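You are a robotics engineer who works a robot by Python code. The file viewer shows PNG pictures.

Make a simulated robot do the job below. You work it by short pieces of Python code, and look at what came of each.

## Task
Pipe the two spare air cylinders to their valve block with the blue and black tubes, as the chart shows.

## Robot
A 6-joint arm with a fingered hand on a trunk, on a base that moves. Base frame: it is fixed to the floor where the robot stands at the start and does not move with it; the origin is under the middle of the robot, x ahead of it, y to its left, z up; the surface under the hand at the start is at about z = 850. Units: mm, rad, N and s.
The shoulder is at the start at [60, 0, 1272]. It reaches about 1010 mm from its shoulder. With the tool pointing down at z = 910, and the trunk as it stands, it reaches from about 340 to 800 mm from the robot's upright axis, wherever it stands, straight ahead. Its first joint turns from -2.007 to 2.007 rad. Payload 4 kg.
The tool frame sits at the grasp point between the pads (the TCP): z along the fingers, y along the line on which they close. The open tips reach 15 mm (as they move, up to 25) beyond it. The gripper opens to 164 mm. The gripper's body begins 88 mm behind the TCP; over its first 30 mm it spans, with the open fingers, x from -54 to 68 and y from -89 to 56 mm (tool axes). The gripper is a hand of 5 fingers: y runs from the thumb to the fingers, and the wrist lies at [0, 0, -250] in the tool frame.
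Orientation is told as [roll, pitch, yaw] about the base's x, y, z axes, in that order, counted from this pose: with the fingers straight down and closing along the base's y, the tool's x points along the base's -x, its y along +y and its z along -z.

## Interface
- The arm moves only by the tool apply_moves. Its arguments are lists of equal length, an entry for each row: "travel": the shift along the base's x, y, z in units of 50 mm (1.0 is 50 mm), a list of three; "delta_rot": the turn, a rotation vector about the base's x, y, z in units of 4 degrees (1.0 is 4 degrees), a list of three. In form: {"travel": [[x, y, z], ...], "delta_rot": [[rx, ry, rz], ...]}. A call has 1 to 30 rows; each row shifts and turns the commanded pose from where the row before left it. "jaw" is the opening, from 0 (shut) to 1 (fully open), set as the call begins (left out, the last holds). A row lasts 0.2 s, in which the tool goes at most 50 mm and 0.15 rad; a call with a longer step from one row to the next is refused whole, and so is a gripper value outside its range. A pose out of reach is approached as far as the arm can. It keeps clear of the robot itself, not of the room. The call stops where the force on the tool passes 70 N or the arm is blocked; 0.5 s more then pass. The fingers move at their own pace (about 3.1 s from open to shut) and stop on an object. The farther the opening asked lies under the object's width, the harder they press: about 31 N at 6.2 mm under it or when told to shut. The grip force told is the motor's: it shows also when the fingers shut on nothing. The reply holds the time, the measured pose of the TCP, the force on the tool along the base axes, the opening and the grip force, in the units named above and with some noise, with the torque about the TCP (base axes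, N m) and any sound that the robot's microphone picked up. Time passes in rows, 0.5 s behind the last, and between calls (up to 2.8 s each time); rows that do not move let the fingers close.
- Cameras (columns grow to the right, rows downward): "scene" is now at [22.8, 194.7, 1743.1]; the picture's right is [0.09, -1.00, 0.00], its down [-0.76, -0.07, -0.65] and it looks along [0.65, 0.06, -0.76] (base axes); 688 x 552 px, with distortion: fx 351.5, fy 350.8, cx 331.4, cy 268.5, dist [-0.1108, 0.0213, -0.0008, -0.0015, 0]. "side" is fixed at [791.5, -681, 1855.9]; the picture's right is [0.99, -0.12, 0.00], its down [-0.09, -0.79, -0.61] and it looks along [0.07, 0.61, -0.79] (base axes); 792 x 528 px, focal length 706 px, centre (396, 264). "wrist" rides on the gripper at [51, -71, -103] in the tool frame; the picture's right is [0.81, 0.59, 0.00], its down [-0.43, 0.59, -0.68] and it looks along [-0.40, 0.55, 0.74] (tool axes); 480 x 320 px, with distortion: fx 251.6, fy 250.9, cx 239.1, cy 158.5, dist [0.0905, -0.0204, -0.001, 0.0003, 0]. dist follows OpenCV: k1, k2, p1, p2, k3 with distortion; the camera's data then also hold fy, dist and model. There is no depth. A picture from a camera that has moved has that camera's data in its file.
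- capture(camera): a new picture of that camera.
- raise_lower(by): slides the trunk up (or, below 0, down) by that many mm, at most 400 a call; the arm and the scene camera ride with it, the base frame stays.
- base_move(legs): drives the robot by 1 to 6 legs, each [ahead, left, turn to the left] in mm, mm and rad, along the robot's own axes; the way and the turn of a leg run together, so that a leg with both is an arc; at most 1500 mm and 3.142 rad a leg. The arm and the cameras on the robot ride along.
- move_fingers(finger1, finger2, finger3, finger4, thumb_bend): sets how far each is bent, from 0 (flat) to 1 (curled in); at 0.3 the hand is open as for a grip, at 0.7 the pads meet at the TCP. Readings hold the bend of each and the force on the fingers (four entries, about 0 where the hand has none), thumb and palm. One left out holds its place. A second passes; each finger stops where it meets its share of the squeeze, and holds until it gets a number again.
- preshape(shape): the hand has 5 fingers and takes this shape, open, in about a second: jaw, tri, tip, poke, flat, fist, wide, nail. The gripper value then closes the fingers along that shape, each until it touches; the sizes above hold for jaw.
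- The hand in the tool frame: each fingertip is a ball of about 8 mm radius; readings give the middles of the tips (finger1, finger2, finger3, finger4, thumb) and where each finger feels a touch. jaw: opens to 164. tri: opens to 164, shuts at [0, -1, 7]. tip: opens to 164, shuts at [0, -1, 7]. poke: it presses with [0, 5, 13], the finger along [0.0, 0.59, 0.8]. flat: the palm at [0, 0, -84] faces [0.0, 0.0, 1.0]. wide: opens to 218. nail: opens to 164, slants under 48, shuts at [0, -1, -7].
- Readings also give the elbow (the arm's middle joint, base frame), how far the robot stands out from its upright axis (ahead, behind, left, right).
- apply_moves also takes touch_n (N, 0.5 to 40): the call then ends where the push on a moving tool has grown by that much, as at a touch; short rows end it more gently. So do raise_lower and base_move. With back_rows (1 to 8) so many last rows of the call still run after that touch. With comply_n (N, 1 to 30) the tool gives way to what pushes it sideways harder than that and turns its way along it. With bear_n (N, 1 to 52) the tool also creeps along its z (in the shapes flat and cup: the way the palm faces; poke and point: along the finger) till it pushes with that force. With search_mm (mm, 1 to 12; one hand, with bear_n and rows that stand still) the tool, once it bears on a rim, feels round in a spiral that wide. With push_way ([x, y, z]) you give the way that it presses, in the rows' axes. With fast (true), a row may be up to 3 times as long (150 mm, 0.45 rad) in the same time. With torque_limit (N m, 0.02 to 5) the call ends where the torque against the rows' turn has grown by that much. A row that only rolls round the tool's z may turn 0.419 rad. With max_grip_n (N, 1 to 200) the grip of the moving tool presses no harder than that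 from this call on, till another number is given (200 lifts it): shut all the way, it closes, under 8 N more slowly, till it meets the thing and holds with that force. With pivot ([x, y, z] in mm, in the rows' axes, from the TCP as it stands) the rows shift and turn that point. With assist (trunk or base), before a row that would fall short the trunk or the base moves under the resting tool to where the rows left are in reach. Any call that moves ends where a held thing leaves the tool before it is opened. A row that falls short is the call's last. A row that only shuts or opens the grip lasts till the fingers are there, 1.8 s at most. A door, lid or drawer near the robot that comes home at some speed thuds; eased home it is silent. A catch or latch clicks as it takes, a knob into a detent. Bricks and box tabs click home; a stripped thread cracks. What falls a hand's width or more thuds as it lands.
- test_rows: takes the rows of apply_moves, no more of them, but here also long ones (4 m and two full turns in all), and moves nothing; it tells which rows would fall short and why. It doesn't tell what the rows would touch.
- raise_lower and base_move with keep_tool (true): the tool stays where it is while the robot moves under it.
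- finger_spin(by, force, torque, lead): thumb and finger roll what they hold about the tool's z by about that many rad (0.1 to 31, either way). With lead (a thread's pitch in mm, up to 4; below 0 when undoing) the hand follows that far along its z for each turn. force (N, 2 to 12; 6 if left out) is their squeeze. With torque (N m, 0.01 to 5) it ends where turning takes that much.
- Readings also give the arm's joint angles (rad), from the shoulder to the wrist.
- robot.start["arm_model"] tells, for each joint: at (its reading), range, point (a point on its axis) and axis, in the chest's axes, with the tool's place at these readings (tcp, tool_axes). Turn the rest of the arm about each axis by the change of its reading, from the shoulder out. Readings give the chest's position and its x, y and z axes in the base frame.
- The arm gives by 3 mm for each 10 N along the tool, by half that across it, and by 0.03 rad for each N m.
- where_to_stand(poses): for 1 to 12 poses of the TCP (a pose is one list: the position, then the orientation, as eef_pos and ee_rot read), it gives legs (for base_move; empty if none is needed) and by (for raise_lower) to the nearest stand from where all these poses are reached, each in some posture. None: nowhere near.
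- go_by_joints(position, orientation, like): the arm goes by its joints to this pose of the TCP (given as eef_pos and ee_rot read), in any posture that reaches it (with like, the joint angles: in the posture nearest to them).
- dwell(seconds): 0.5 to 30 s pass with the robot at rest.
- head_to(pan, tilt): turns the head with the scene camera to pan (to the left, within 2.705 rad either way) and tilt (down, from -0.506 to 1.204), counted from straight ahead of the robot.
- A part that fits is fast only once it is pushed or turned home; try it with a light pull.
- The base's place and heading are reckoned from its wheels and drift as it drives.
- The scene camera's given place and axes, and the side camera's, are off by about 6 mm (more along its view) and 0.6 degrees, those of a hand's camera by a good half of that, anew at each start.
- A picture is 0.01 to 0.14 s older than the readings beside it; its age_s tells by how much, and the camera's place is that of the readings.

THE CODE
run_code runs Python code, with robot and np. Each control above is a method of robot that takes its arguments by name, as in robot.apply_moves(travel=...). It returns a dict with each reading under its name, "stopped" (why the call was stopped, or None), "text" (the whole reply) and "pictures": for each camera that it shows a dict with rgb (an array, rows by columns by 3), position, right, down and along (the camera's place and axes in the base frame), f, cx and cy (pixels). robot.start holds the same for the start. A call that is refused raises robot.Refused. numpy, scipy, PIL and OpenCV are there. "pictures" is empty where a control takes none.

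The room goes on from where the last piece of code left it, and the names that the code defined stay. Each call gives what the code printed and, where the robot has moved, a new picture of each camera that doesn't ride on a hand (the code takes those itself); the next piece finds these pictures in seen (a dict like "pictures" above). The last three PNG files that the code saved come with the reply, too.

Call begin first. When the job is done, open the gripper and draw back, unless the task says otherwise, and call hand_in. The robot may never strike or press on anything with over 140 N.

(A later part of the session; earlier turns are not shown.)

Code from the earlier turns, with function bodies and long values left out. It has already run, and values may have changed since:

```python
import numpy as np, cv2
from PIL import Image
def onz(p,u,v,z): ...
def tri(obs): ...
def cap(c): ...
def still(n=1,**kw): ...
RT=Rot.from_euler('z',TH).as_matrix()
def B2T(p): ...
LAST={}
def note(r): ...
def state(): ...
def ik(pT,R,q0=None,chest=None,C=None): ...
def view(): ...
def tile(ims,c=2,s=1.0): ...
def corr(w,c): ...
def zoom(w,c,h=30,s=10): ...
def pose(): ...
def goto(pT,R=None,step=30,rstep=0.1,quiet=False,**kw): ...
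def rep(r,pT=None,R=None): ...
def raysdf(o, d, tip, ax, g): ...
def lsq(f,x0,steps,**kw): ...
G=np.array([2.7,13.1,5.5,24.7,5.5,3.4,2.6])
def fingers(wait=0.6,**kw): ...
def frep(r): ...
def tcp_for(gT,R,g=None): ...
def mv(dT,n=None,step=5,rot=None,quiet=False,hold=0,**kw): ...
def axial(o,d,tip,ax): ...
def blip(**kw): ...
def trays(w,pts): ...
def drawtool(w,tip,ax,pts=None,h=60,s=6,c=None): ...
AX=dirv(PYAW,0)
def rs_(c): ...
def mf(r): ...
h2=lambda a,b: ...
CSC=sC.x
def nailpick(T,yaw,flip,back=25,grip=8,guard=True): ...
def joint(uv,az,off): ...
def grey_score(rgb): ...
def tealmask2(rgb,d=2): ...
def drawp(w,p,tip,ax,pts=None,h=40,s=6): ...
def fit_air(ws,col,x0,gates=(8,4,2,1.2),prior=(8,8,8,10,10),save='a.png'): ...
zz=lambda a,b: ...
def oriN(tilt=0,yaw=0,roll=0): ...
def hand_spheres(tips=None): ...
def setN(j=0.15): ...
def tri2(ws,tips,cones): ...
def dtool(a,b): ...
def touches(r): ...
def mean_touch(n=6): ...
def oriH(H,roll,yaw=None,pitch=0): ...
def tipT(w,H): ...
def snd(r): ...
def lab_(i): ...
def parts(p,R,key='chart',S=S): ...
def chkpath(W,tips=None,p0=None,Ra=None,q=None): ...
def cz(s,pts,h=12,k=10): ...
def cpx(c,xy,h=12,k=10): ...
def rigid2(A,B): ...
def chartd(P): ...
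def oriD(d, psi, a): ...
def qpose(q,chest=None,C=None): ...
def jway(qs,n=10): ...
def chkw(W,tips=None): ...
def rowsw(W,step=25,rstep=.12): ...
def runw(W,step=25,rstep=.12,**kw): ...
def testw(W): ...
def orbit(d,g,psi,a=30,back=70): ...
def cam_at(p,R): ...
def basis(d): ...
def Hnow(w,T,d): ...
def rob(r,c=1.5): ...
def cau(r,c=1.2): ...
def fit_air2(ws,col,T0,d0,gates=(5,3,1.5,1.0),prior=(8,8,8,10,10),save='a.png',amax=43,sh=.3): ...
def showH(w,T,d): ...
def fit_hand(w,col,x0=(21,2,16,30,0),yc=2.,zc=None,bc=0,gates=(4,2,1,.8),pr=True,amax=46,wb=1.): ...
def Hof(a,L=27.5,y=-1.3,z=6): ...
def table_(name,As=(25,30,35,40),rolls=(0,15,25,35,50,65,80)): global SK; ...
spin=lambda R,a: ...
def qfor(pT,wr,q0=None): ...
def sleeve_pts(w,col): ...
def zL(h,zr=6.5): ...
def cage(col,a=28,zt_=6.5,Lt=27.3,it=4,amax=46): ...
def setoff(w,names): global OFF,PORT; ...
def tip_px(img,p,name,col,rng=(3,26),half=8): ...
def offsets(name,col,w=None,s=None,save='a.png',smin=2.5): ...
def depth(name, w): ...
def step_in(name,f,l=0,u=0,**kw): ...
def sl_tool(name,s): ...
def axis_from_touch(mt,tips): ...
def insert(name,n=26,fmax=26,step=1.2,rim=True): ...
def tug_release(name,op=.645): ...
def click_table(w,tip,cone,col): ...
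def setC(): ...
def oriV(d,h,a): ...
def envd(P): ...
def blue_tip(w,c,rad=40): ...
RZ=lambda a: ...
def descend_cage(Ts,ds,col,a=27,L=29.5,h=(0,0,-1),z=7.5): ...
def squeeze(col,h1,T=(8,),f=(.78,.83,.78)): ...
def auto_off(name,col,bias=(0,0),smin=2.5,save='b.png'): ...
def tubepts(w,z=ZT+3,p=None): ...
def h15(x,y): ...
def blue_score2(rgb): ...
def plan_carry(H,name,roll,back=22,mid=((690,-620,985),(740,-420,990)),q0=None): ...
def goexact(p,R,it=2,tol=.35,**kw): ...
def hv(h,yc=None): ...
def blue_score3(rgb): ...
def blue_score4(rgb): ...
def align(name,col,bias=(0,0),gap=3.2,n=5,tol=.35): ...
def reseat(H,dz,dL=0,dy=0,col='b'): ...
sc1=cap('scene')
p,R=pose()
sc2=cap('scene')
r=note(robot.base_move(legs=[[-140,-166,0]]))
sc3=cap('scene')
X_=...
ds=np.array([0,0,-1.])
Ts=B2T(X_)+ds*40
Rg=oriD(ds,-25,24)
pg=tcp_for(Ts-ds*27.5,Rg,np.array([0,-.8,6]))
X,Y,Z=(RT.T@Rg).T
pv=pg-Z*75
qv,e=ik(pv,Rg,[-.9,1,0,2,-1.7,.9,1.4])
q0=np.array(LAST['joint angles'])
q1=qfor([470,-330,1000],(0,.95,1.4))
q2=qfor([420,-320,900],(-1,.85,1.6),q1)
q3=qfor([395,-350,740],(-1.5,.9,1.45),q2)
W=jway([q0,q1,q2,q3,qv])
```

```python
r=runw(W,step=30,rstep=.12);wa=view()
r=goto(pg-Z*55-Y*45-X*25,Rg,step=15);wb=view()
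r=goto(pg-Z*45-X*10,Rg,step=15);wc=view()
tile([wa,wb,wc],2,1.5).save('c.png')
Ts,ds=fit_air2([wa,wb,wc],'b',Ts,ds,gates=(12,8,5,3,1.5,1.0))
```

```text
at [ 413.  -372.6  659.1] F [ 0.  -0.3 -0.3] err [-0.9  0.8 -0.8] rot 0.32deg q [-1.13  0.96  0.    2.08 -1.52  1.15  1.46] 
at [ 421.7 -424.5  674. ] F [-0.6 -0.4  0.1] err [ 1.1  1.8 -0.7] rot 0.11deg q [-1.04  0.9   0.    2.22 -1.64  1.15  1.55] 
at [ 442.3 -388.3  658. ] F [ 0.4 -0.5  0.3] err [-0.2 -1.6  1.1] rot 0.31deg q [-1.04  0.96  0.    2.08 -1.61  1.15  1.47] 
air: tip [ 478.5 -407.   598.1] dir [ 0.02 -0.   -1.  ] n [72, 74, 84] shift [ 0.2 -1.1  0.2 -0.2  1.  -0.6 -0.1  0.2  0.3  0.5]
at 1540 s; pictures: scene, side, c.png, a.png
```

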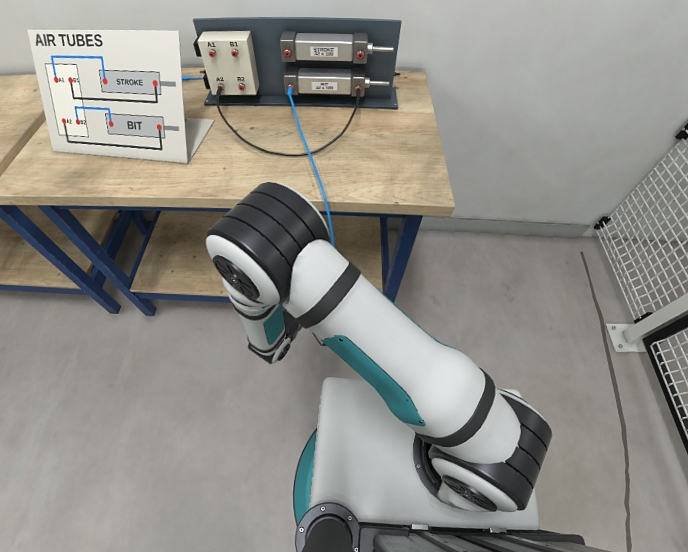

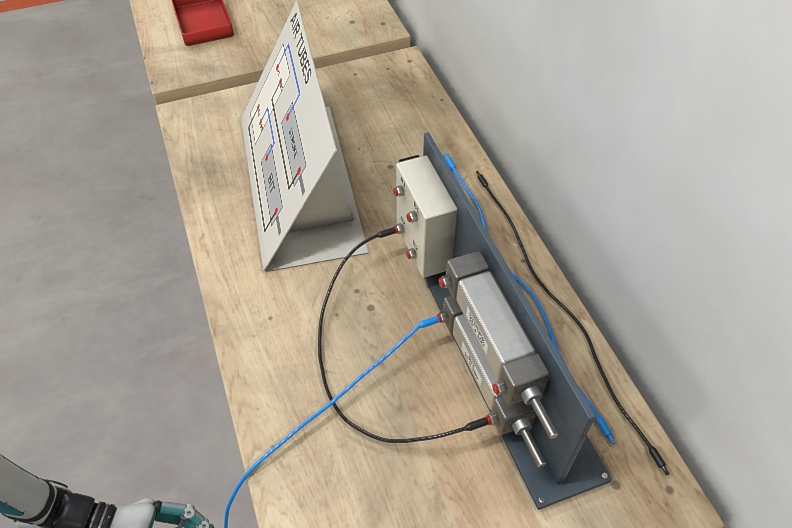

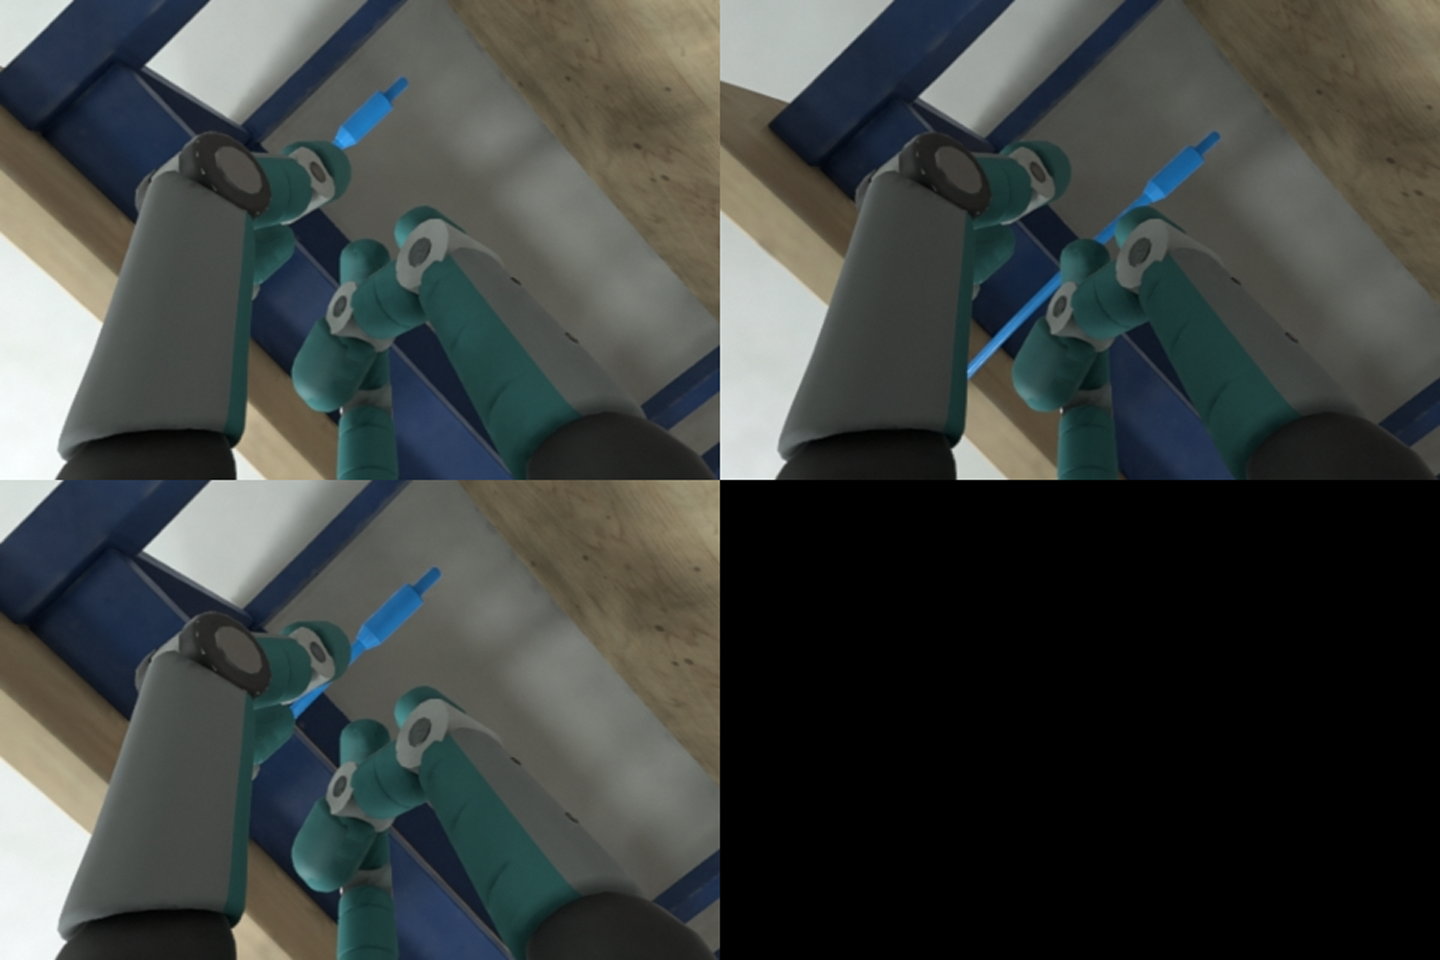

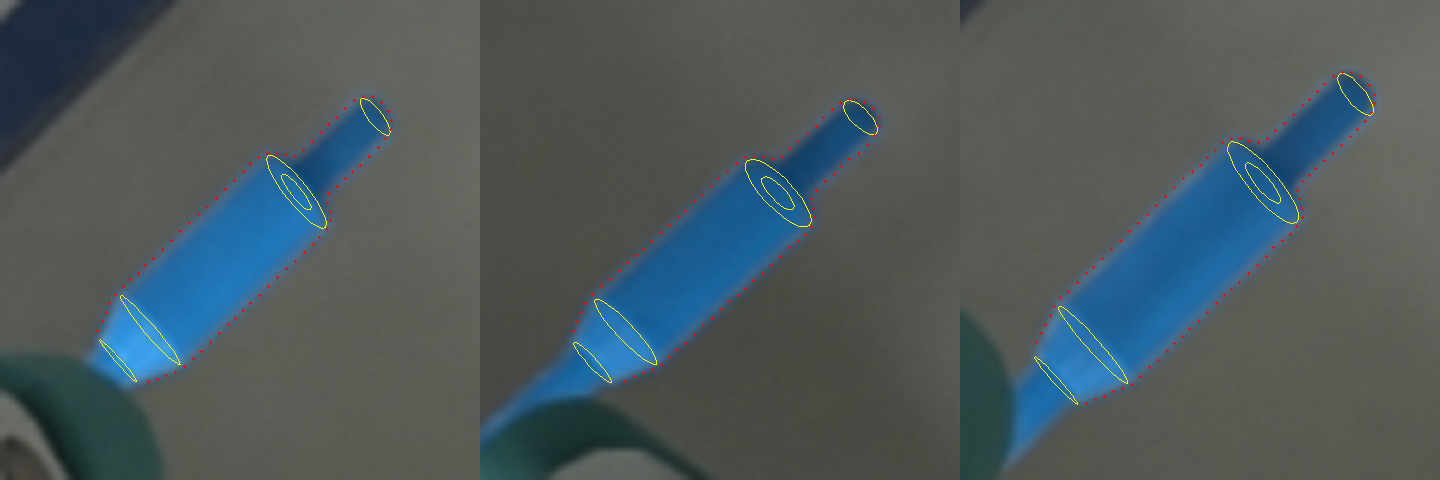

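```python
r=note(still(1,max_grip_n=10));fingers(finger2=.63,finger3=.63,thumb_bend=.63,finger4=.545,wait=1.5)
Rg=oriD(ds,-25,25);pg=tcp_for(Ts-ds*28,Rg,np.array([0,-1,6]));X,Y,Z=(RT.T@Rg).T
r=goto(pg-Z*30,Rg,step=6,quiet=True);wd=view();Ts,ds=fit_air2([wa,wb,wc,wd],'b',Ts,ds,gates=(3,1.5,1.0),save=None);pg=tcp_for(Ts-ds*28,Rg,np.array([0,-1,6]))
r=goto(pg,Rg,step=3);ims=[]
h=Hnow(view(),Ts,ds);print(h.round(1));h,im=hv(h,h[1]);ims.append(im)
for b in (.655,.67):
    fingers(finger2=b,finger3=b,thumb_bend=b+.005,wait=1);h,im=hv(h,-1);ims.append(im)
tile(ims,3).save('a.png');frep(LAST)
```

```text
air: tip [ 478.2 -407.1  598.1] dir [ 0.03 -0.   -1.  ] n [72, 74, 85, 73] shift [ 0.2 -1.2  0.2 -0.1  1.  -0.7 -0.1  0.1  0.3 -0.1  0.2  0.2  0.4]
at [ 473.8 -404.3  628.2] F [-0.  -0.6  0.4] err [ 1.1 -0.5 -0.3] rot 0.23deg q [-0.96  1.05  0.    2.01 -1.71  1.14  1.5 ] 
[25.4 -0.3 17.  25.8  0.4]
in hand: tip [25.4 -0.4 19.6] a 25.8 b 0.3 axis at x=0 [ 0.  -0.6  7.4] len 28.2 n 189 dil 0.26
     [[12.5, 18.0, 7.5], [-12.8, 17.6, 6.7], [0.5, -23.2, 5.7]] [0.0, 0.0, 0.1]
in hand: tip [24.8 -1.5 23. ] a 26.0 b -0.3 axis at x=0 [ 0.  -1.3 10.9] len 27.6 n 169 dil 0.28
     [[11.0, 15.2, 7.2], [-11.4, 15.0, 6.5], [-0.6, -15.8, 6.9]] [0.1, 0.1, 0.0]
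in hand: tip [23.9 -1.6 28. ] a 25.3 b -0.9 axis at x=0 [ 0.  -1.2 16.7] len 26.4 n 136 dil 0.35
     [[8.1, 11.8, 7.2], [-8.3, 12.1, 7.5], [-0.1, -13.3, 6.6]] [0.1, 0.1, 0.0]
bend [1.0, 0.67, 0.67, 0.54, 0.67] tips [[-19.7, 6.9, -47.0], [8.1, 11.8, 7.2], [-8.3, 12.1, 7.5], [-38.6, -12.9, 6.6], [-0.1, -13.3, 6.6]] ff [0.0, 0.1, 0.1, 0.1, 0.0, 0.0] grip 0.0 open 45.9
at 1553 s; pictures: scene, side, a.png
```

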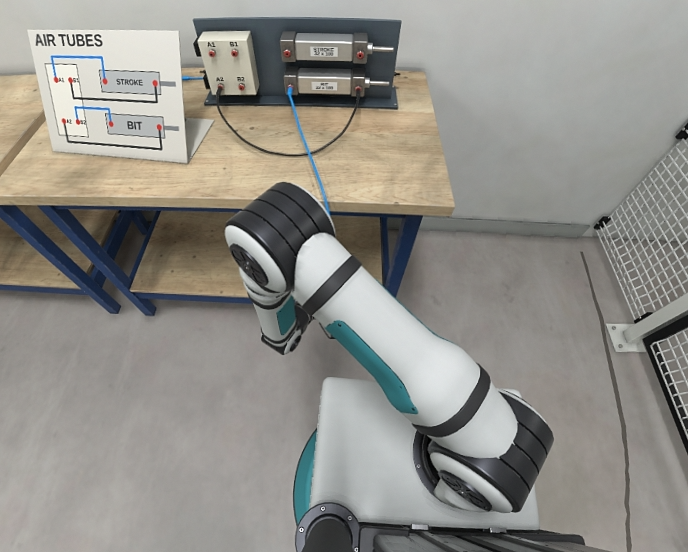

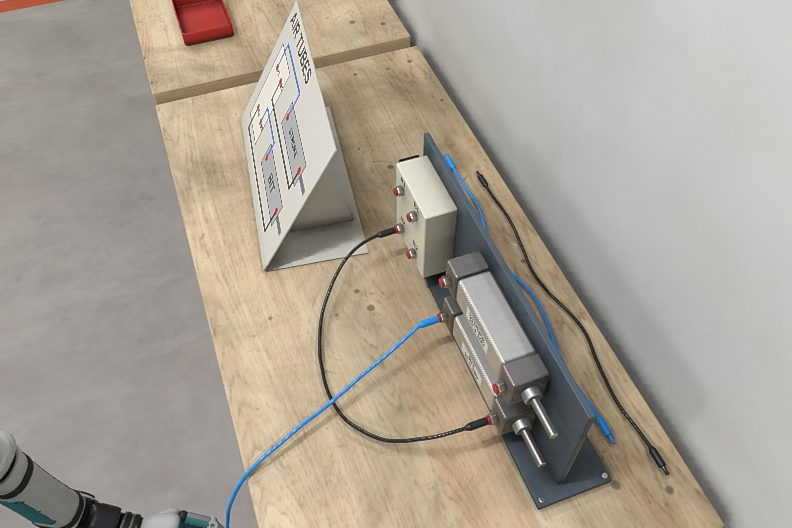

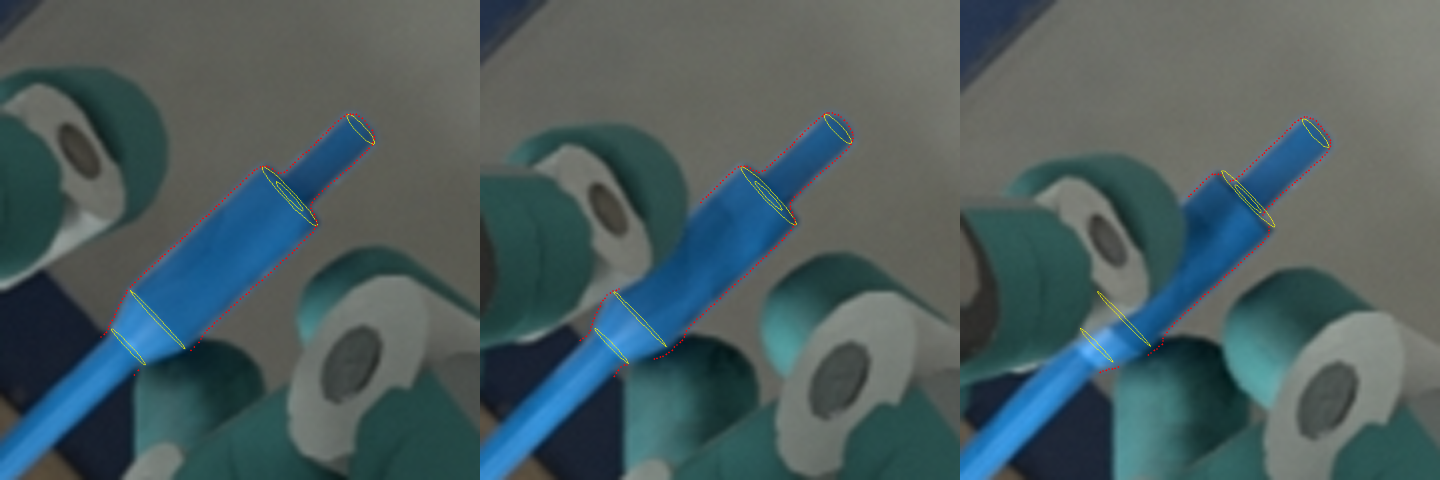

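```python
ims=[];fingers(finger2=.635,finger3=.635,thumb_bend=.635,wait=2);h,im=hv(Hof(25.5,28,-.5,7.5),-.6);ims.append(im)
p0=pose()[0];r=mv(Y*2+Z*4.5,hold=8,quiet=True,step=1.5);state();print((RT.T@Rg).T@(pose()[0]-p0));h,im=hv(h,-1);ims.append(im)
for b in (.655,.67):
    fingers(finger2=b,finger3=b,thumb_bend=b+.003,wait=1);h,im=hv(h,-1);ims.append(im)
tile(ims,4,.75).save('a.png')
```

```text
in hand: tip [27.5 -0.6 17.2] a 25.5 b 0.1 axis at x=0 [ 0.  -0.7  4.1] len 30.5 n 193 dil 0.07
     [[12.9, 17.7, 7.4], [-13.0, 18.0, 6.3], [1.0, -21.7, 7.5]] [0.0, 0.1, 0.0]
[1.2  1.35 4.  ]
in hand: tip [27.4 -1.3 14. ] a 24.0 b -0.3 axis at x=0 [ 0.  -1.1  1.8] len 30.0 n 183 dil 0.19
     [[12.9, 17.7, 7.4], [-13.0, 18.0, 6.3], [1.0, -21.7, 7.5]] [0.1, 0.0, 0.1]
in hand: tip [25.7 -1.6 17.7] a 24.2 b -0.5 axis at x=0 [ 0.  -1.3  6.1] len 28.1 n 180 dil 0.26
     [[11.1, 14.1, 6.7], [-10.2, 15.4, 7.1], [-0.7, -18.3, 6.7]] [0.1, 0.1, 0.1]
in hand: tip [25.1 -1.5 21.6] a 25.7 b -0.9 axis at x=0 [ 0.  -1.1  9.5] len 27.9 n 116 dil 0.23
     [[8.5, 12.2, 6.7], [-8.0, 11.5, 7.4], [0.4, -14.5, 7.0]] [0.1, 0.1, 0.1]
at 1566 s; pictures: scene, side, a.png
```

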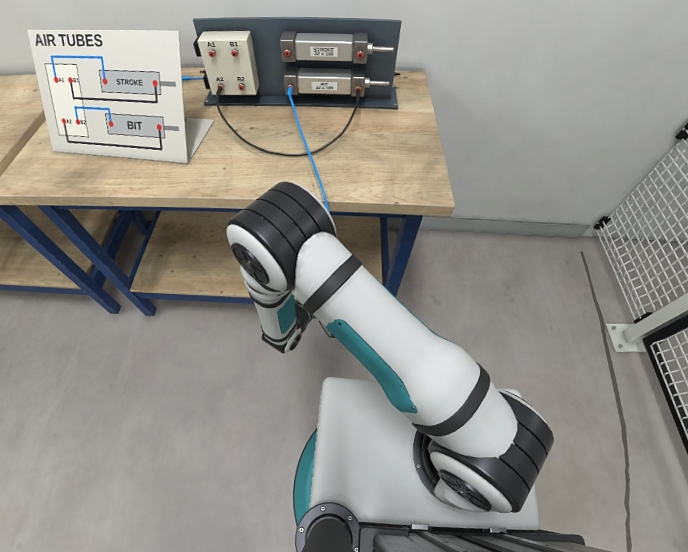

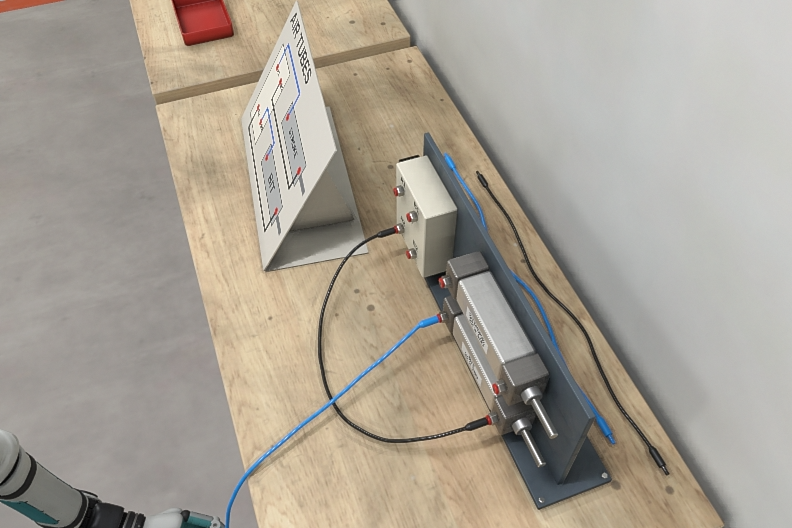

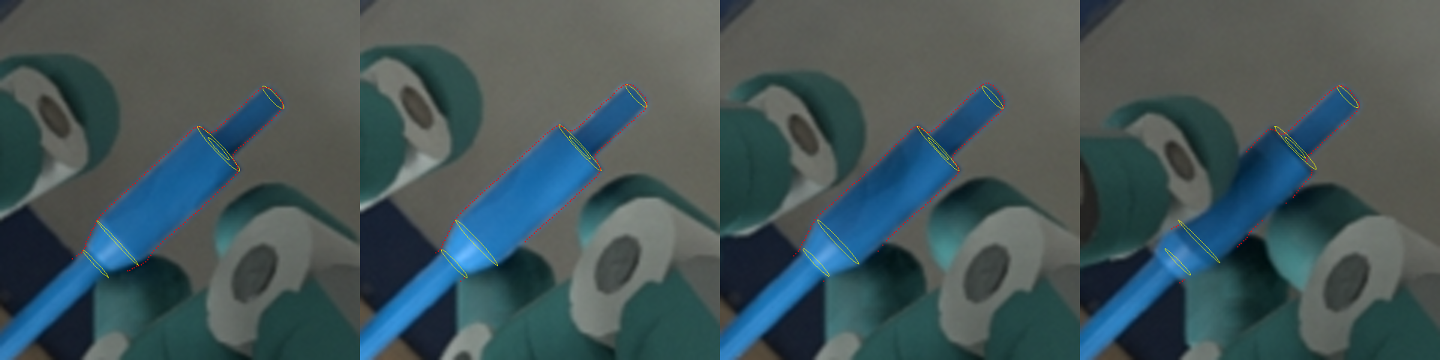

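```python
def series(h,n=6,yc=-1):
    out=[]
    for i in range(n):
        r=blip() if i%2 else state();w=cap('wrist');hh,im=fit_hand(w,'b',x0=h,yc=yc,gates=(8,4,1.5,.8),pr=False);out.append([r['clock'],*zL(hh),hh[3]])
    print(np.round(out,1));return hh
h=series(h,3);fingers(finger2=.62,finger3=.62,thumb_bend=.62,wait=1);h=series(h,8)
```

```text
[[1566.2    9.6   29.3   26.2]
 [1566.5    9.6   29.2   26. ]
 [1567.     9.5   29.2   25.8]]
[[1570.1    2.1   28.1   24.3]
 [1570.4    2.1   28.1   24.3]
 [1570.9    2.3   28.1   24.2]
 [1571.2    2.1   28.1   24.2]
 [1571.7    2.2   28.1   24.4]
 [1572.     2.2   28.1   24.3]
 [1572.5    1.6   28.    24.4]
 [1572.8    1.5   28.    24.4]]
at 1573 s; pictures: scene, side
```

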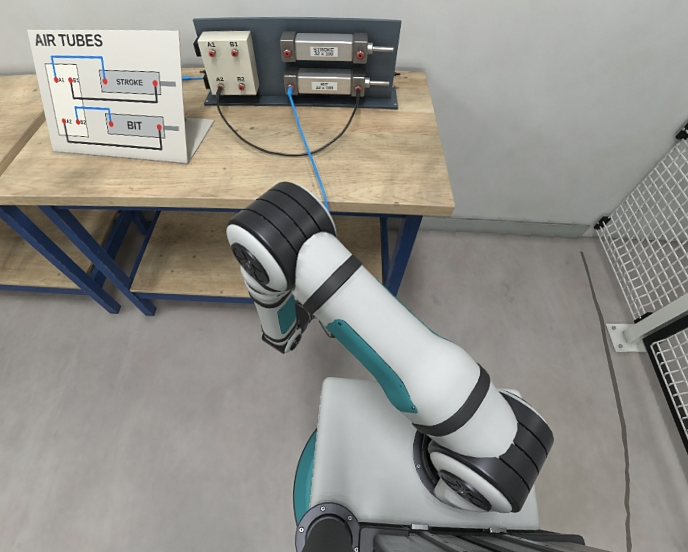

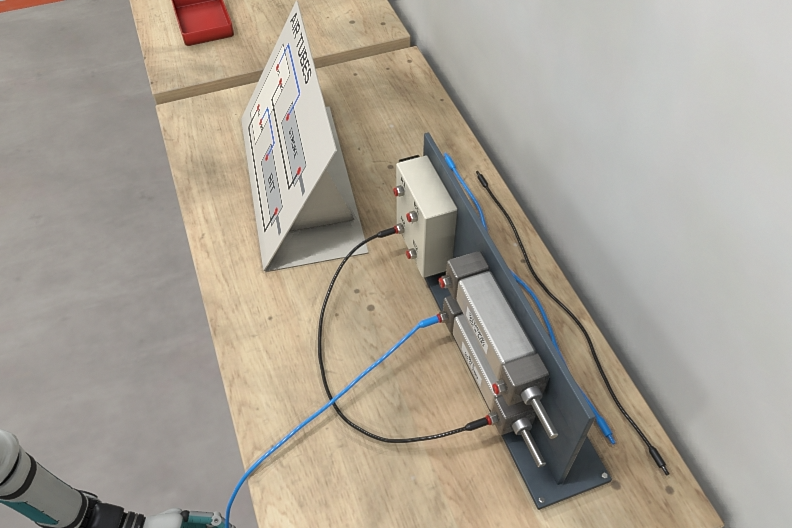

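```python
ims=[]
p0=pose()[0];r=mv(Y*3.5+Z*3,hold=8,quiet=True,step=1.5);state();print((RT.T@Rg).T@(pose()[0]-p0));h,im=hv(h,-1);ims.append(im)
for b in (.645,.66,.672):
    fingers(finger2=b,finger3=b,thumb_bend=b+.003,wait=1);h,im=hv(h,-1);ims.append(im)
tile(ims,4,.75).save('a.png')
```

```text
[0.63 2.94 3.27]
in hand: tip [26.8 -1.5 13.6] a 23.4 b -0.4 axis at x=0 [ 0.  -1.3  2. ] len 29.2 n 180 dil 0.35
     [[14.3, 20.6, 7.1], [-14.2, 20.0, 6.7], [0.3, -23.8, 7.5]] [0.0, 0.1, 0.0]
in hand: tip [26.8 -1.5 13.6] a 23.5 b -0.4 axis at x=0 [ 0.  -1.3  2. ] len 29.2 n 172 dil 0.24
     [[12.2, 17.7, 6.8], [-11.7, 15.4, 7.5], [-0.2, -20.7, 7.2]] [0.0, 0.0, 0.0]
in hand: tip [25.6 -1.7 16.1] a 23.5 b -0.8 axis at x=0 [ 0.  -1.3  5. ] len 27.9 n 156 dil 0.29
     [[10.4, 12.3, 6.8], [-8.5, 12.7, 6.8], [0.0, -16.6, 7.3]] [0.1, 0.1, 0.1]
in hand: tip [24.8 -1.5 17.9] a 20.1 b -0.8 axis at x=0 [ 0.  -1.2  8.8] len 26.5 n 116 dil 0.35
     [[9.2, 10.8, 7.2], [-9.6, 10.6, 6.1], [-0.7, -14.8, 6.7]] [0.2, 0.2, 0.2]
at 1585 s; pictures: scene, side, a.png
```

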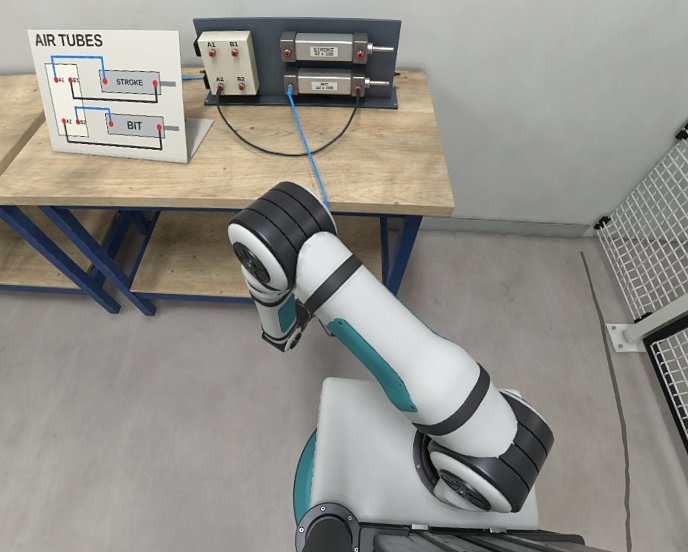

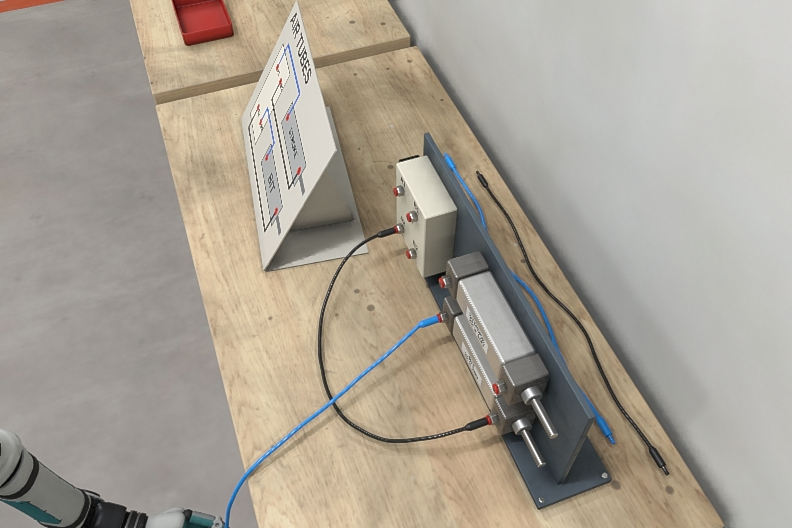

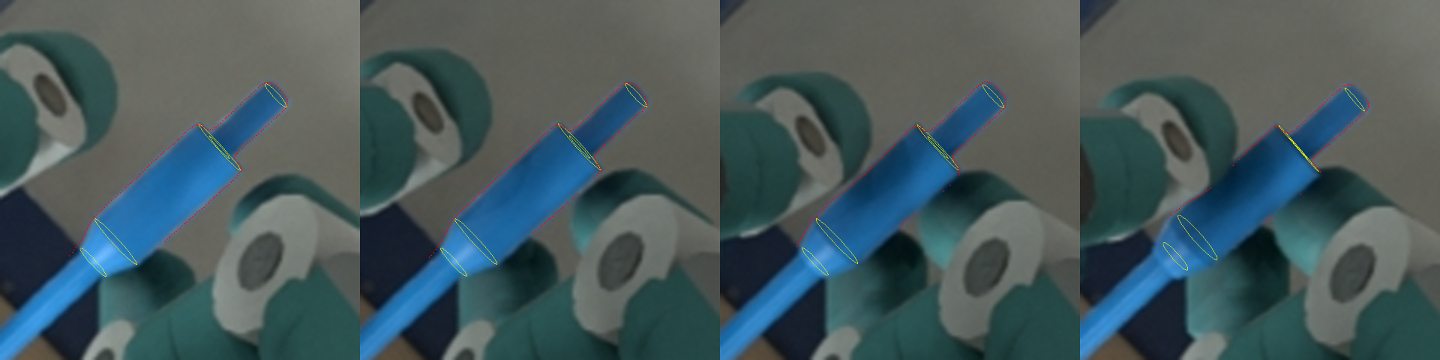

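```python
def fit_free(w,col,x0,gates=(6,3,1.5,.8),amax=44,pr=True,dil=.3):
    pts=sleeve_pts(w,col);o,d=trays(w,pts);x=np.r_[x0,dil]
    def at0(y): ax=dtool(*y[3:5]);return y[:3]-ax*y[0]/ax[0]
    for g in gates:
        a,rr=axial(o,d,x[:3],dtool(*x[3:5]));k=np.where((a>-g-4)&(a<amax)&(rr<7+g))[0];k=k[abs(raysdf(o,d[k],x[:3],dtool(*x[3:5]),G)-x[5])<g]
        f=lambda y:np.r_[cau((raysdf(o,d[k],y[:3],dtool(*y[3:5]),G)-y[5])/.5,.8),(at0(y)[1]+1)/10,(y[4])*.5,(y[3]-x0[3])*.05,(y[5]-dil)/.2]
        s=lsq(f,x,[.1,.1,.1,.3,.3,.03]);x=s.x
    ax=dtool(*x[3:5])
    if pr:print('free: tip',x[:3].round(1),'a %.1f b %.1f'%tuple(x[3:5]),'axis at x=0',at0(x).round(1),'len %.1f'%(x[0]/ax[0]),'n',len(k),'dil %.2f'%x[5])
    return x[:5],cv2.resize(drawtool(w,x[:3],ax,pts[k],c=(255,135)),(480,480))
w1=view();h1,im1=fit_free(w1,'b',h)
fingers(finger2=.62,finger3=.62,thumb_bend=.62,wait=1.5);w2=view();h2_,im2=fit_free(w2,'b',h)
for w in (wa,wb,wc,wd): print(Hnow(w,Ts,ds).round(1));fit_free(w,'b',Hnow(w,Ts,ds))
print('pred now',Hnow(w2,Ts,ds).round(1))
tile([im1,im2],2,1.5).save('a.png')
```

```text
free: tip [28.  -6.1  6.8] a 25.3 b 1.5 axis at x=0 [ 0.  -6.9 -6.4] len 31.0 n 119 dil -0.01
free: tip [27.7 -4.  10. ] a 24.7 b 0.1 axis at x=0 [ 0.  -4.  -2.7] len 30.5 n 185 dil 0.17
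[25.7 -3.3 92.5 25.9  0.9]
free: tip [26.9 -4.2 86.8] a 29.8 b 2.2 axis at x=0 [ 0.  -5.5 71.4] len 31.0 n 149 dil 0.29
[51.6 39.3 70.9 25.6  0.6]
free: tip [50.8 34.3 64.7] a 29.1 b 3.5 axis at x=0 [ 0.  30.8 36.5] len 58.2 n 156 dil 0.18
[38.1 -1.7 61.2 25.8  0.4]
free: tip [38.5 -2.6 59.6] a 29.2 b 1.9 axis at x=0 [ 0.  -4.1 38.1] len 44.1 n 174 dil 0.24
[25.6 -1.7 47.9 25.7  0.4]
free: tip [26.1 -2.5 46.8] a 27.7 b 1.3 axis at x=0 [ 0.  -3.2 33. ] len 29.5 n 148 dil 0.24
pred now [23.5 -4.2  9.8 25.7  0.4]
at 1589 s; pictures: scene, side, a.png
```

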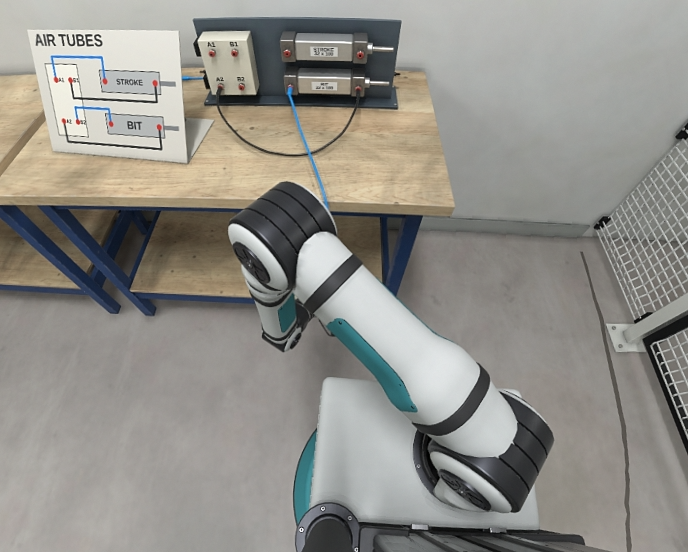

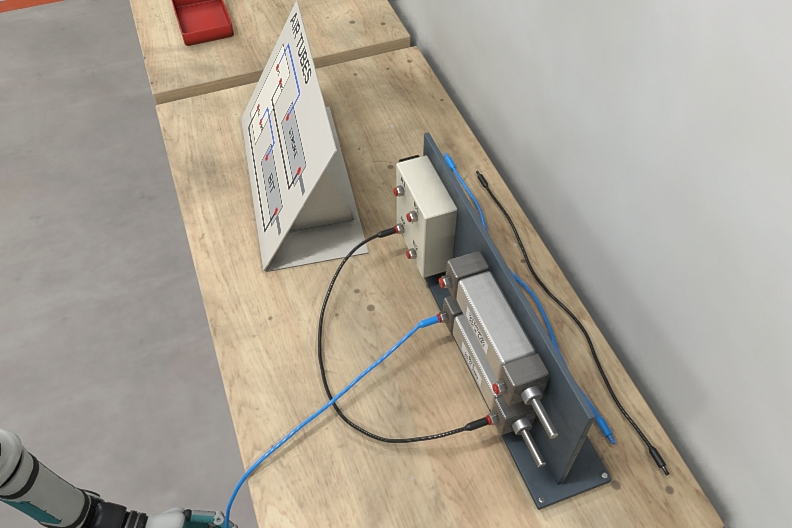

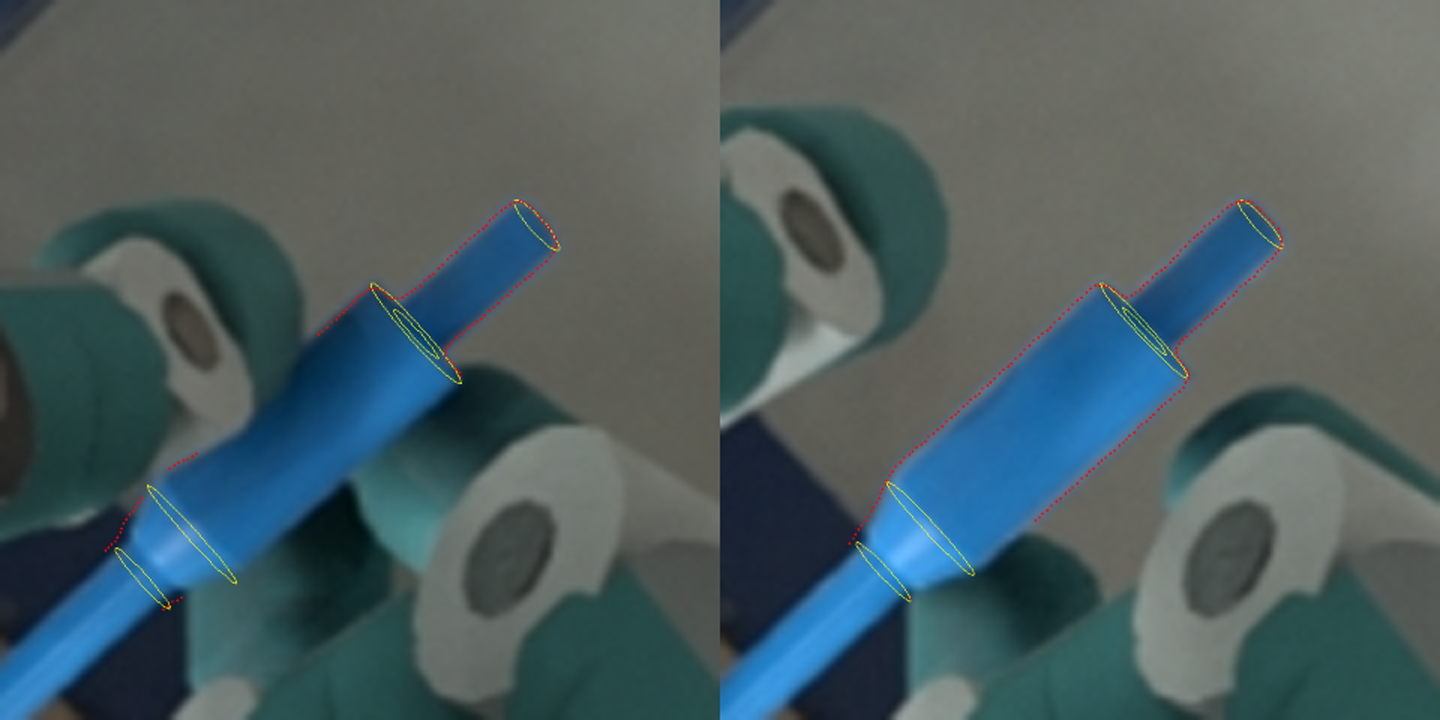

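```python
p0=pose()[0];r=mv(-Y*3-Z*8+X*1.5,hold=8,quiet=True,step=2);state();print((RT.T@Rg).T@(pose()[0]-p0))
ims=[];WS=[]
for b in (.62,.645,.66,.672):
    fingers(finger2=b,finger3=b,thumb_bend=b+.003,wait=1);w=view();WS.append(w);h,im=fit_free(w,'b',Hof(25,28,-1,6));print('    ',np.array(LAST['fingertips'])[[1,2,4]].tolist(),LAST['finger forces'][:5],pose()[0])
    z=zoom(w,(255,135),45,8);z[::80]=(255,255,0);z[:,::80]=(255,255,0);ims.append(z)
tile(ims,2).save('a.png')
```

```text
[ 0.13 -2.27 -9.09]
free: tip [26.6 -1.6 19.6] a 23.6 b -0.8 axis at x=0 [ 0.  -1.2  8. ] len 29.1 n 197 dil 0.19
     [[14.3, 18.6, 6.7], [-13.5, 20.5, 6.2], [0.3, -24.3, 5.9]] [0.1, 0.1, 0.0, 0.0, 0.1] [ 471.89 -402.16  627.16]
free: tip [27.  -2.9 17.8] a 24.8 b -0.5 axis at x=0 [ 0.  -2.6  5.3] len 29.8 n 194 dil 0.13
     [[12.0, 16.2, 6.6], [-11.7, 17.3, 6.8], [0.3, -19.9, 6.0]] [0.1, 0.1, 0.0, 0.1, 0.0] [ 471.89 -402.16  627.16]
free: tip [25.8 -5.1 20.6] a 24.6 b -1.3 axis at x=0 [ 0.  -4.4  8.8] len 28.4 n 159 dil 0.07
     [[10.0, 12.8, 5.8], [-10.0, 12.3, 7.9], [-0.1, -16.2, 6.3]] [0.0, 0.0, 0.0, 0.1, 0.0] [ 471.89 -402.17  627.16]
free: tip [ 50.2 -71.4 -84.3] a 83.8 b -5.4 axis at x=0 [   0.   -27.1 -548.5] len 469.0 n 2287 dil -1.64
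code49:22: RuntimeWarning: invalid value encountered in cast
  cv2.polylines(im,[f(proj(p,X)).round().astype(np.int32)],True,(255,255,0),1)
     [[9.4, 10.4, 6.1], [-8.4, 10.9, 6.6], [-0.2, -13.7, 6.1]] [0.1, 0.1, 0.0, 0.0, 0.1] [ 471.89 -402.16  627.16]
at 1602 s; pictures: scene, side, a.png
```

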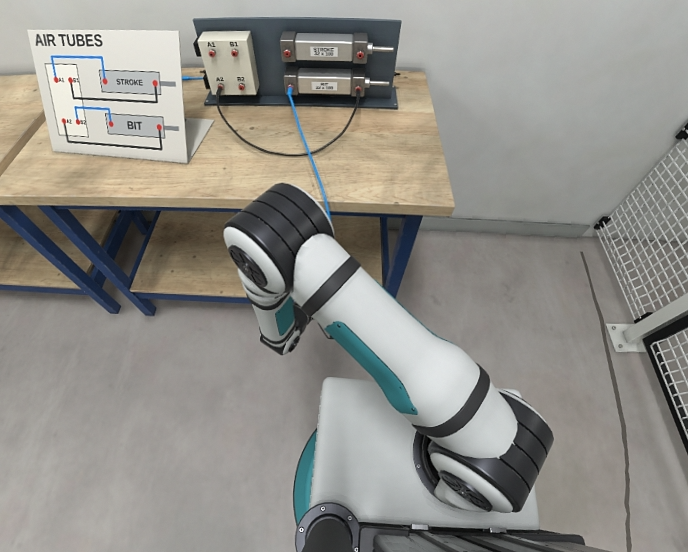

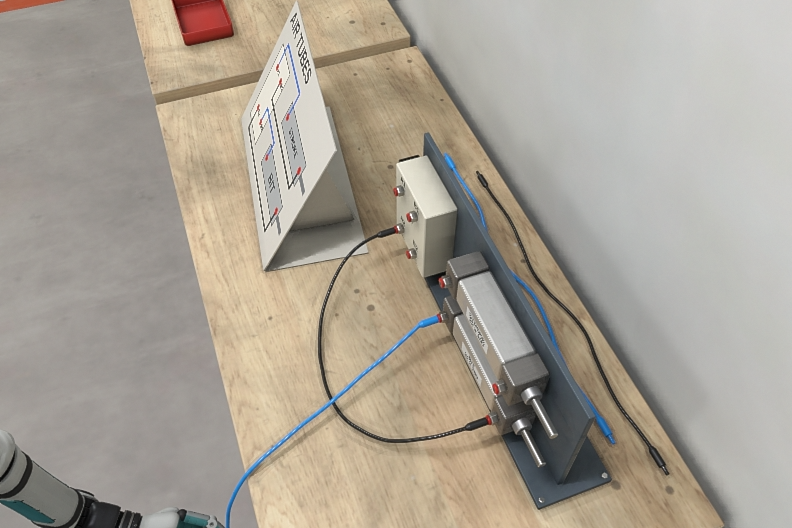

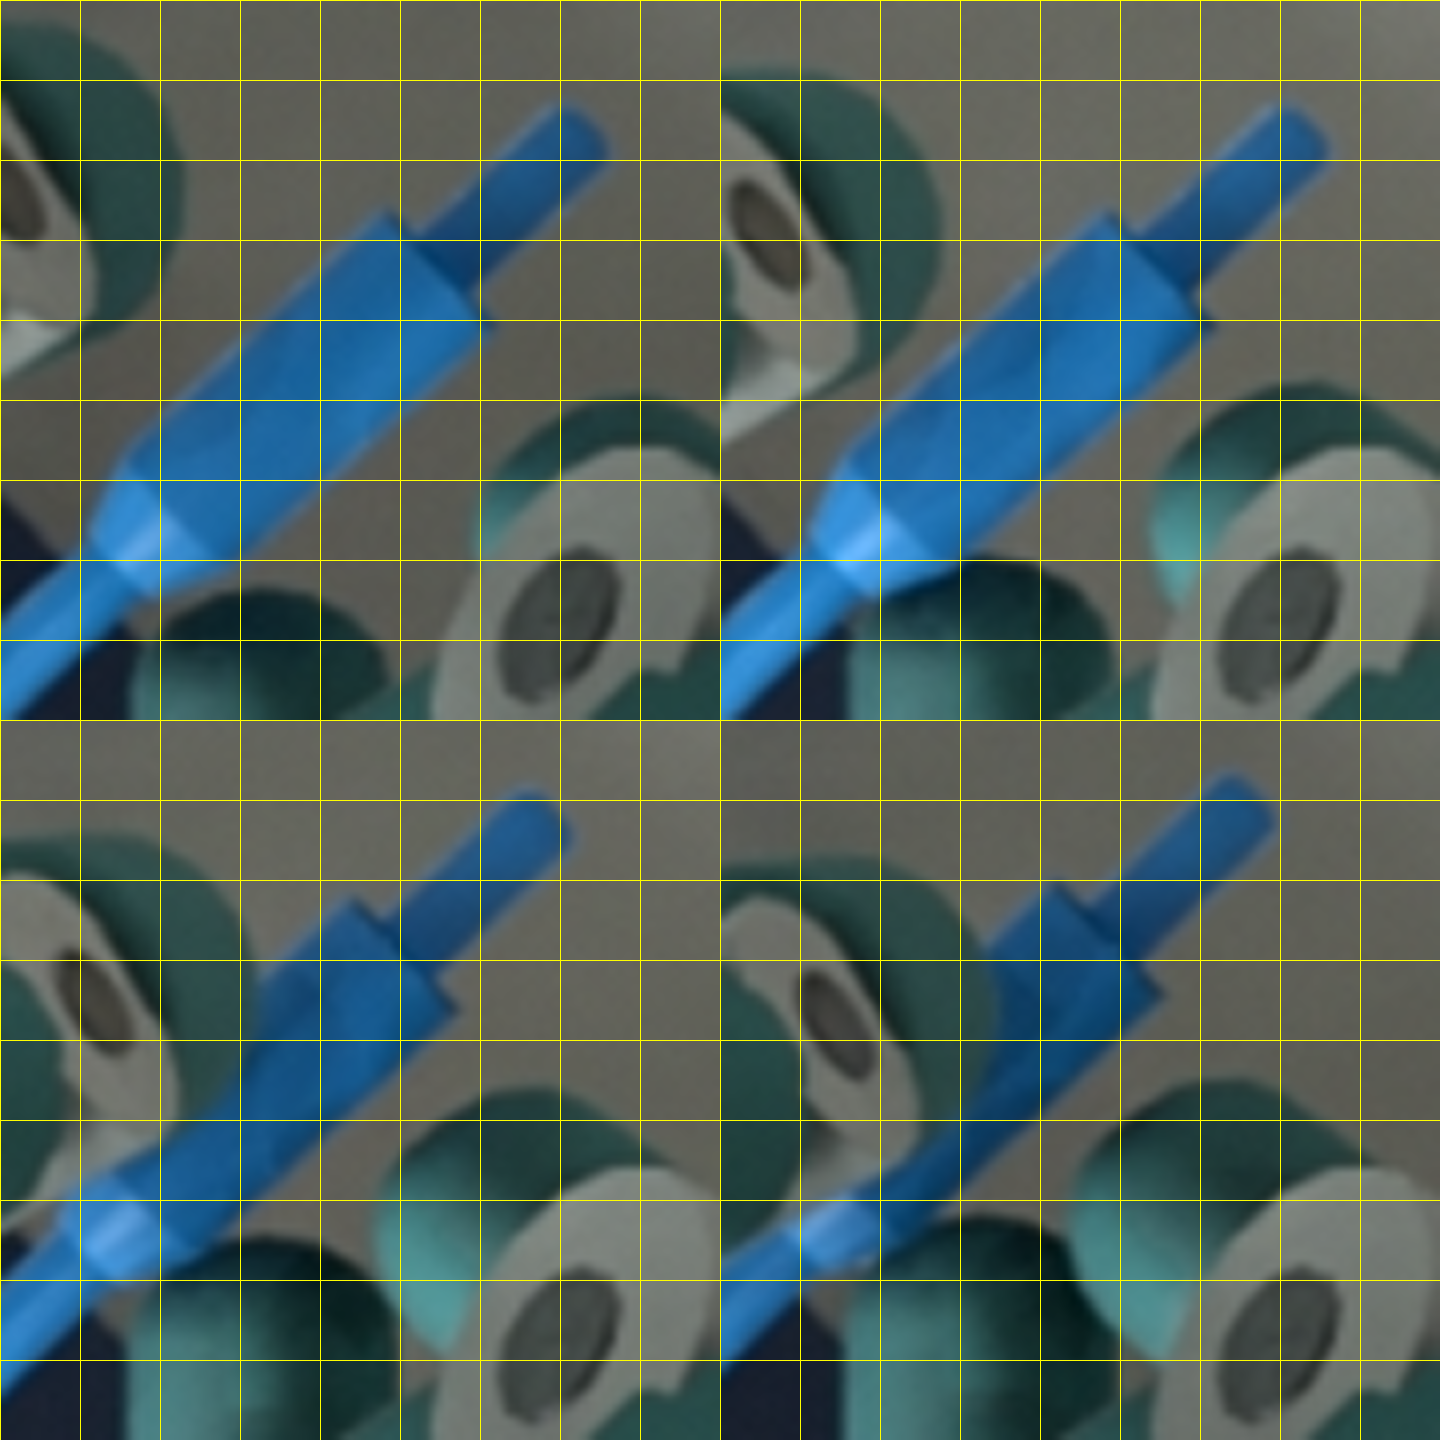

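```python
def tipuv(w):
    a=w['rgb'].astype(float);m=(a[...,2]-a[...,0]>45)&(a[...,2]-a[...,1]>20);m[170:]=0;m[:,:225]=0;m[:,320:]=0;m[:70]=0
    yy,xx=np.nonzero(m);s=xx-yy;k=s>s.max()-12;return np.array([xx[k].mean(),yy[k].mean()])
fingers(finger2=.62,finger3=.62,thumb_bend=.62,wait=1.2);u0=tipuv(cap('wrist'));print(u0)
for nm,j in (('thumb_bend',4),('finger2',1),('finger3',2)):
    for b in (.65,.665,.68,.695):
        r=fingers(**{nm:b},wait=.6);d=tipuv(cap('wrist'))-u0;print(nm,b,r['fingertips'][j],d.round(1))
        if np.hypot(*d)>3: break
    fingers(**{nm:.62},wait=1.2)
print(tipuv(cap('wrist'))-u0)
```

```text
[280.13 107.81]
thumb_bend 0.65 [0.6, -17.8, 7.5] [0.1 0.2]
thumb_bend 0.665 [-0.2, -16.4, 7.1] [0.  0.1]
thumb_bend 0.68 [-0.4, -12.0, 6.6] [0.  0.1]
thumb_bend 0.695 [-0.3, -10.5, 7.2] [-0.   0.1]
finger2 0.65 [11.2, 15.1, 6.4] [-0.1  0.1]
finger2 0.665 [9.8, 12.7, 6.7] [0.1 0.2]
finger2 0.68 [6.9, 9.7, 7.4] [-2.3 -2.1]
finger3 0.65 [-11.1, 14.6, 6.3] [-2.3 -2.1]
[0.19 0.46]
at 1624 s; pictures: scene, side
```

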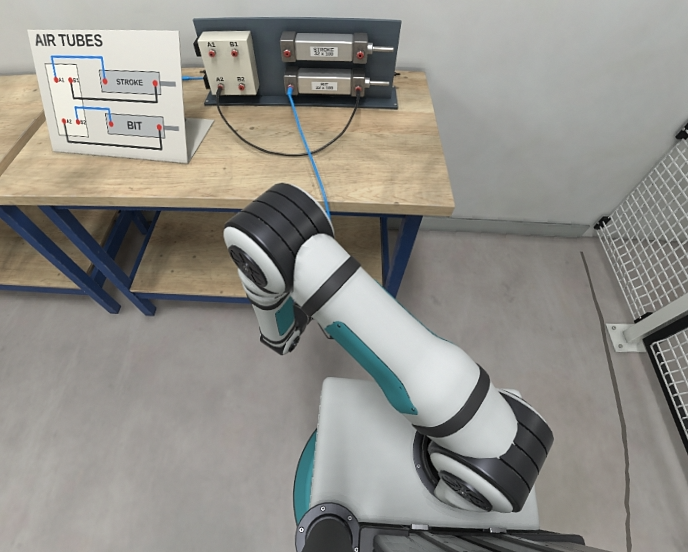

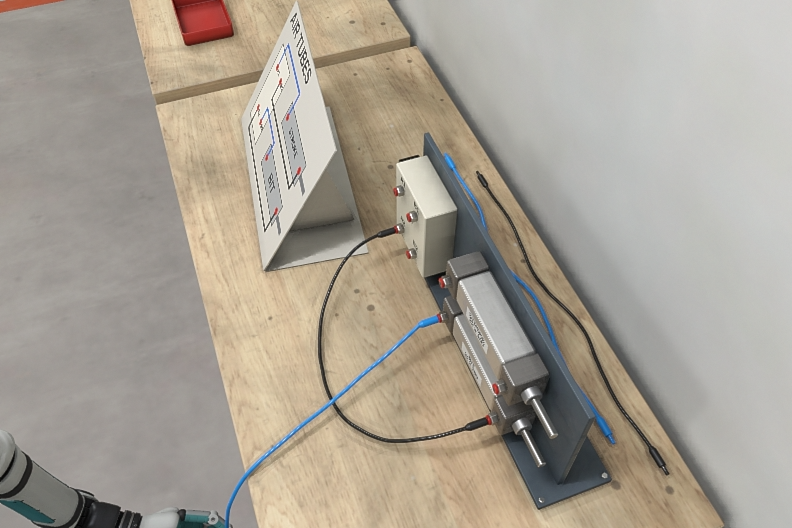

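```python
p0=pose()[0];r=mv(Y*3.8+Z*8.3,hold=8,quiet=True,step=2);state();print((RT.T@Rg).T@(pose()[0]-p0))
u0=tipuv(cap('wrist'));ims=[]
for b in (.645,.66,.672):
    r=fingers(finger2=b,finger3=b,thumb_bend=b+.003,wait=.8);w=cap('wrist');print(b,np.array(r['fingertips'])[[1,2,4]].tolist(),r['finger forces'][:5],(tipuv(w)-u0).round(1))
    h,im=fit_hand(w,'b',x0=Hof(25,28,-1,5),yc=-.8,gates=(6,3,1.5,.8));z=zoom(w,(255,135),45,5);ims.append(z)
tile(ims,3).save('a.png')
```

```text
[0.23 4.19 8.59]
0.645 [[11.8, 16.1, 8.0], [-12.3, 16.5, 7.2], [0.1, -21.1, 7.9]] [0.1, 0.1, 0.1, 0.1, 0.0] [-0.  -0.1]
in hand: tip [23.9 -1.3 17.7] a 23.7 b -0.4 axis at x=0 [ 0.  -1.1  7.2] len 26.1 n 173 dil 0.39
0.66 [[8.8, 13.1, 7.1], [-10.5, 12.7, 7.7], [-0.1, -16.5, 7.1]] [0.0, 0.0, 0.1, 0.0, 0.1] [ 0.1 -0.6]
in hand: tip [24.2 -1.4 17.8] a 22.9 b -0.7 axis at x=0 [ 0.  -1.1  7.6] len 26.3 n 142 dil 0.32
0.672 [[7.9, 9.8, 5.8], [-9.1, 9.8, 5.5], [0.1, -14.4, 7.6]] [0.0, 0.7, 0.8, 0.1, 1.4] [-1.  -0.8]
in hand: tip [23.8 -1.4 19. ] a 22.8 b -0.9 axis at x=0 [ 0. -1.  9.] len 25.8 n 108 dil 0.29
at 1633 s; pictures: scene, side, a.png
```

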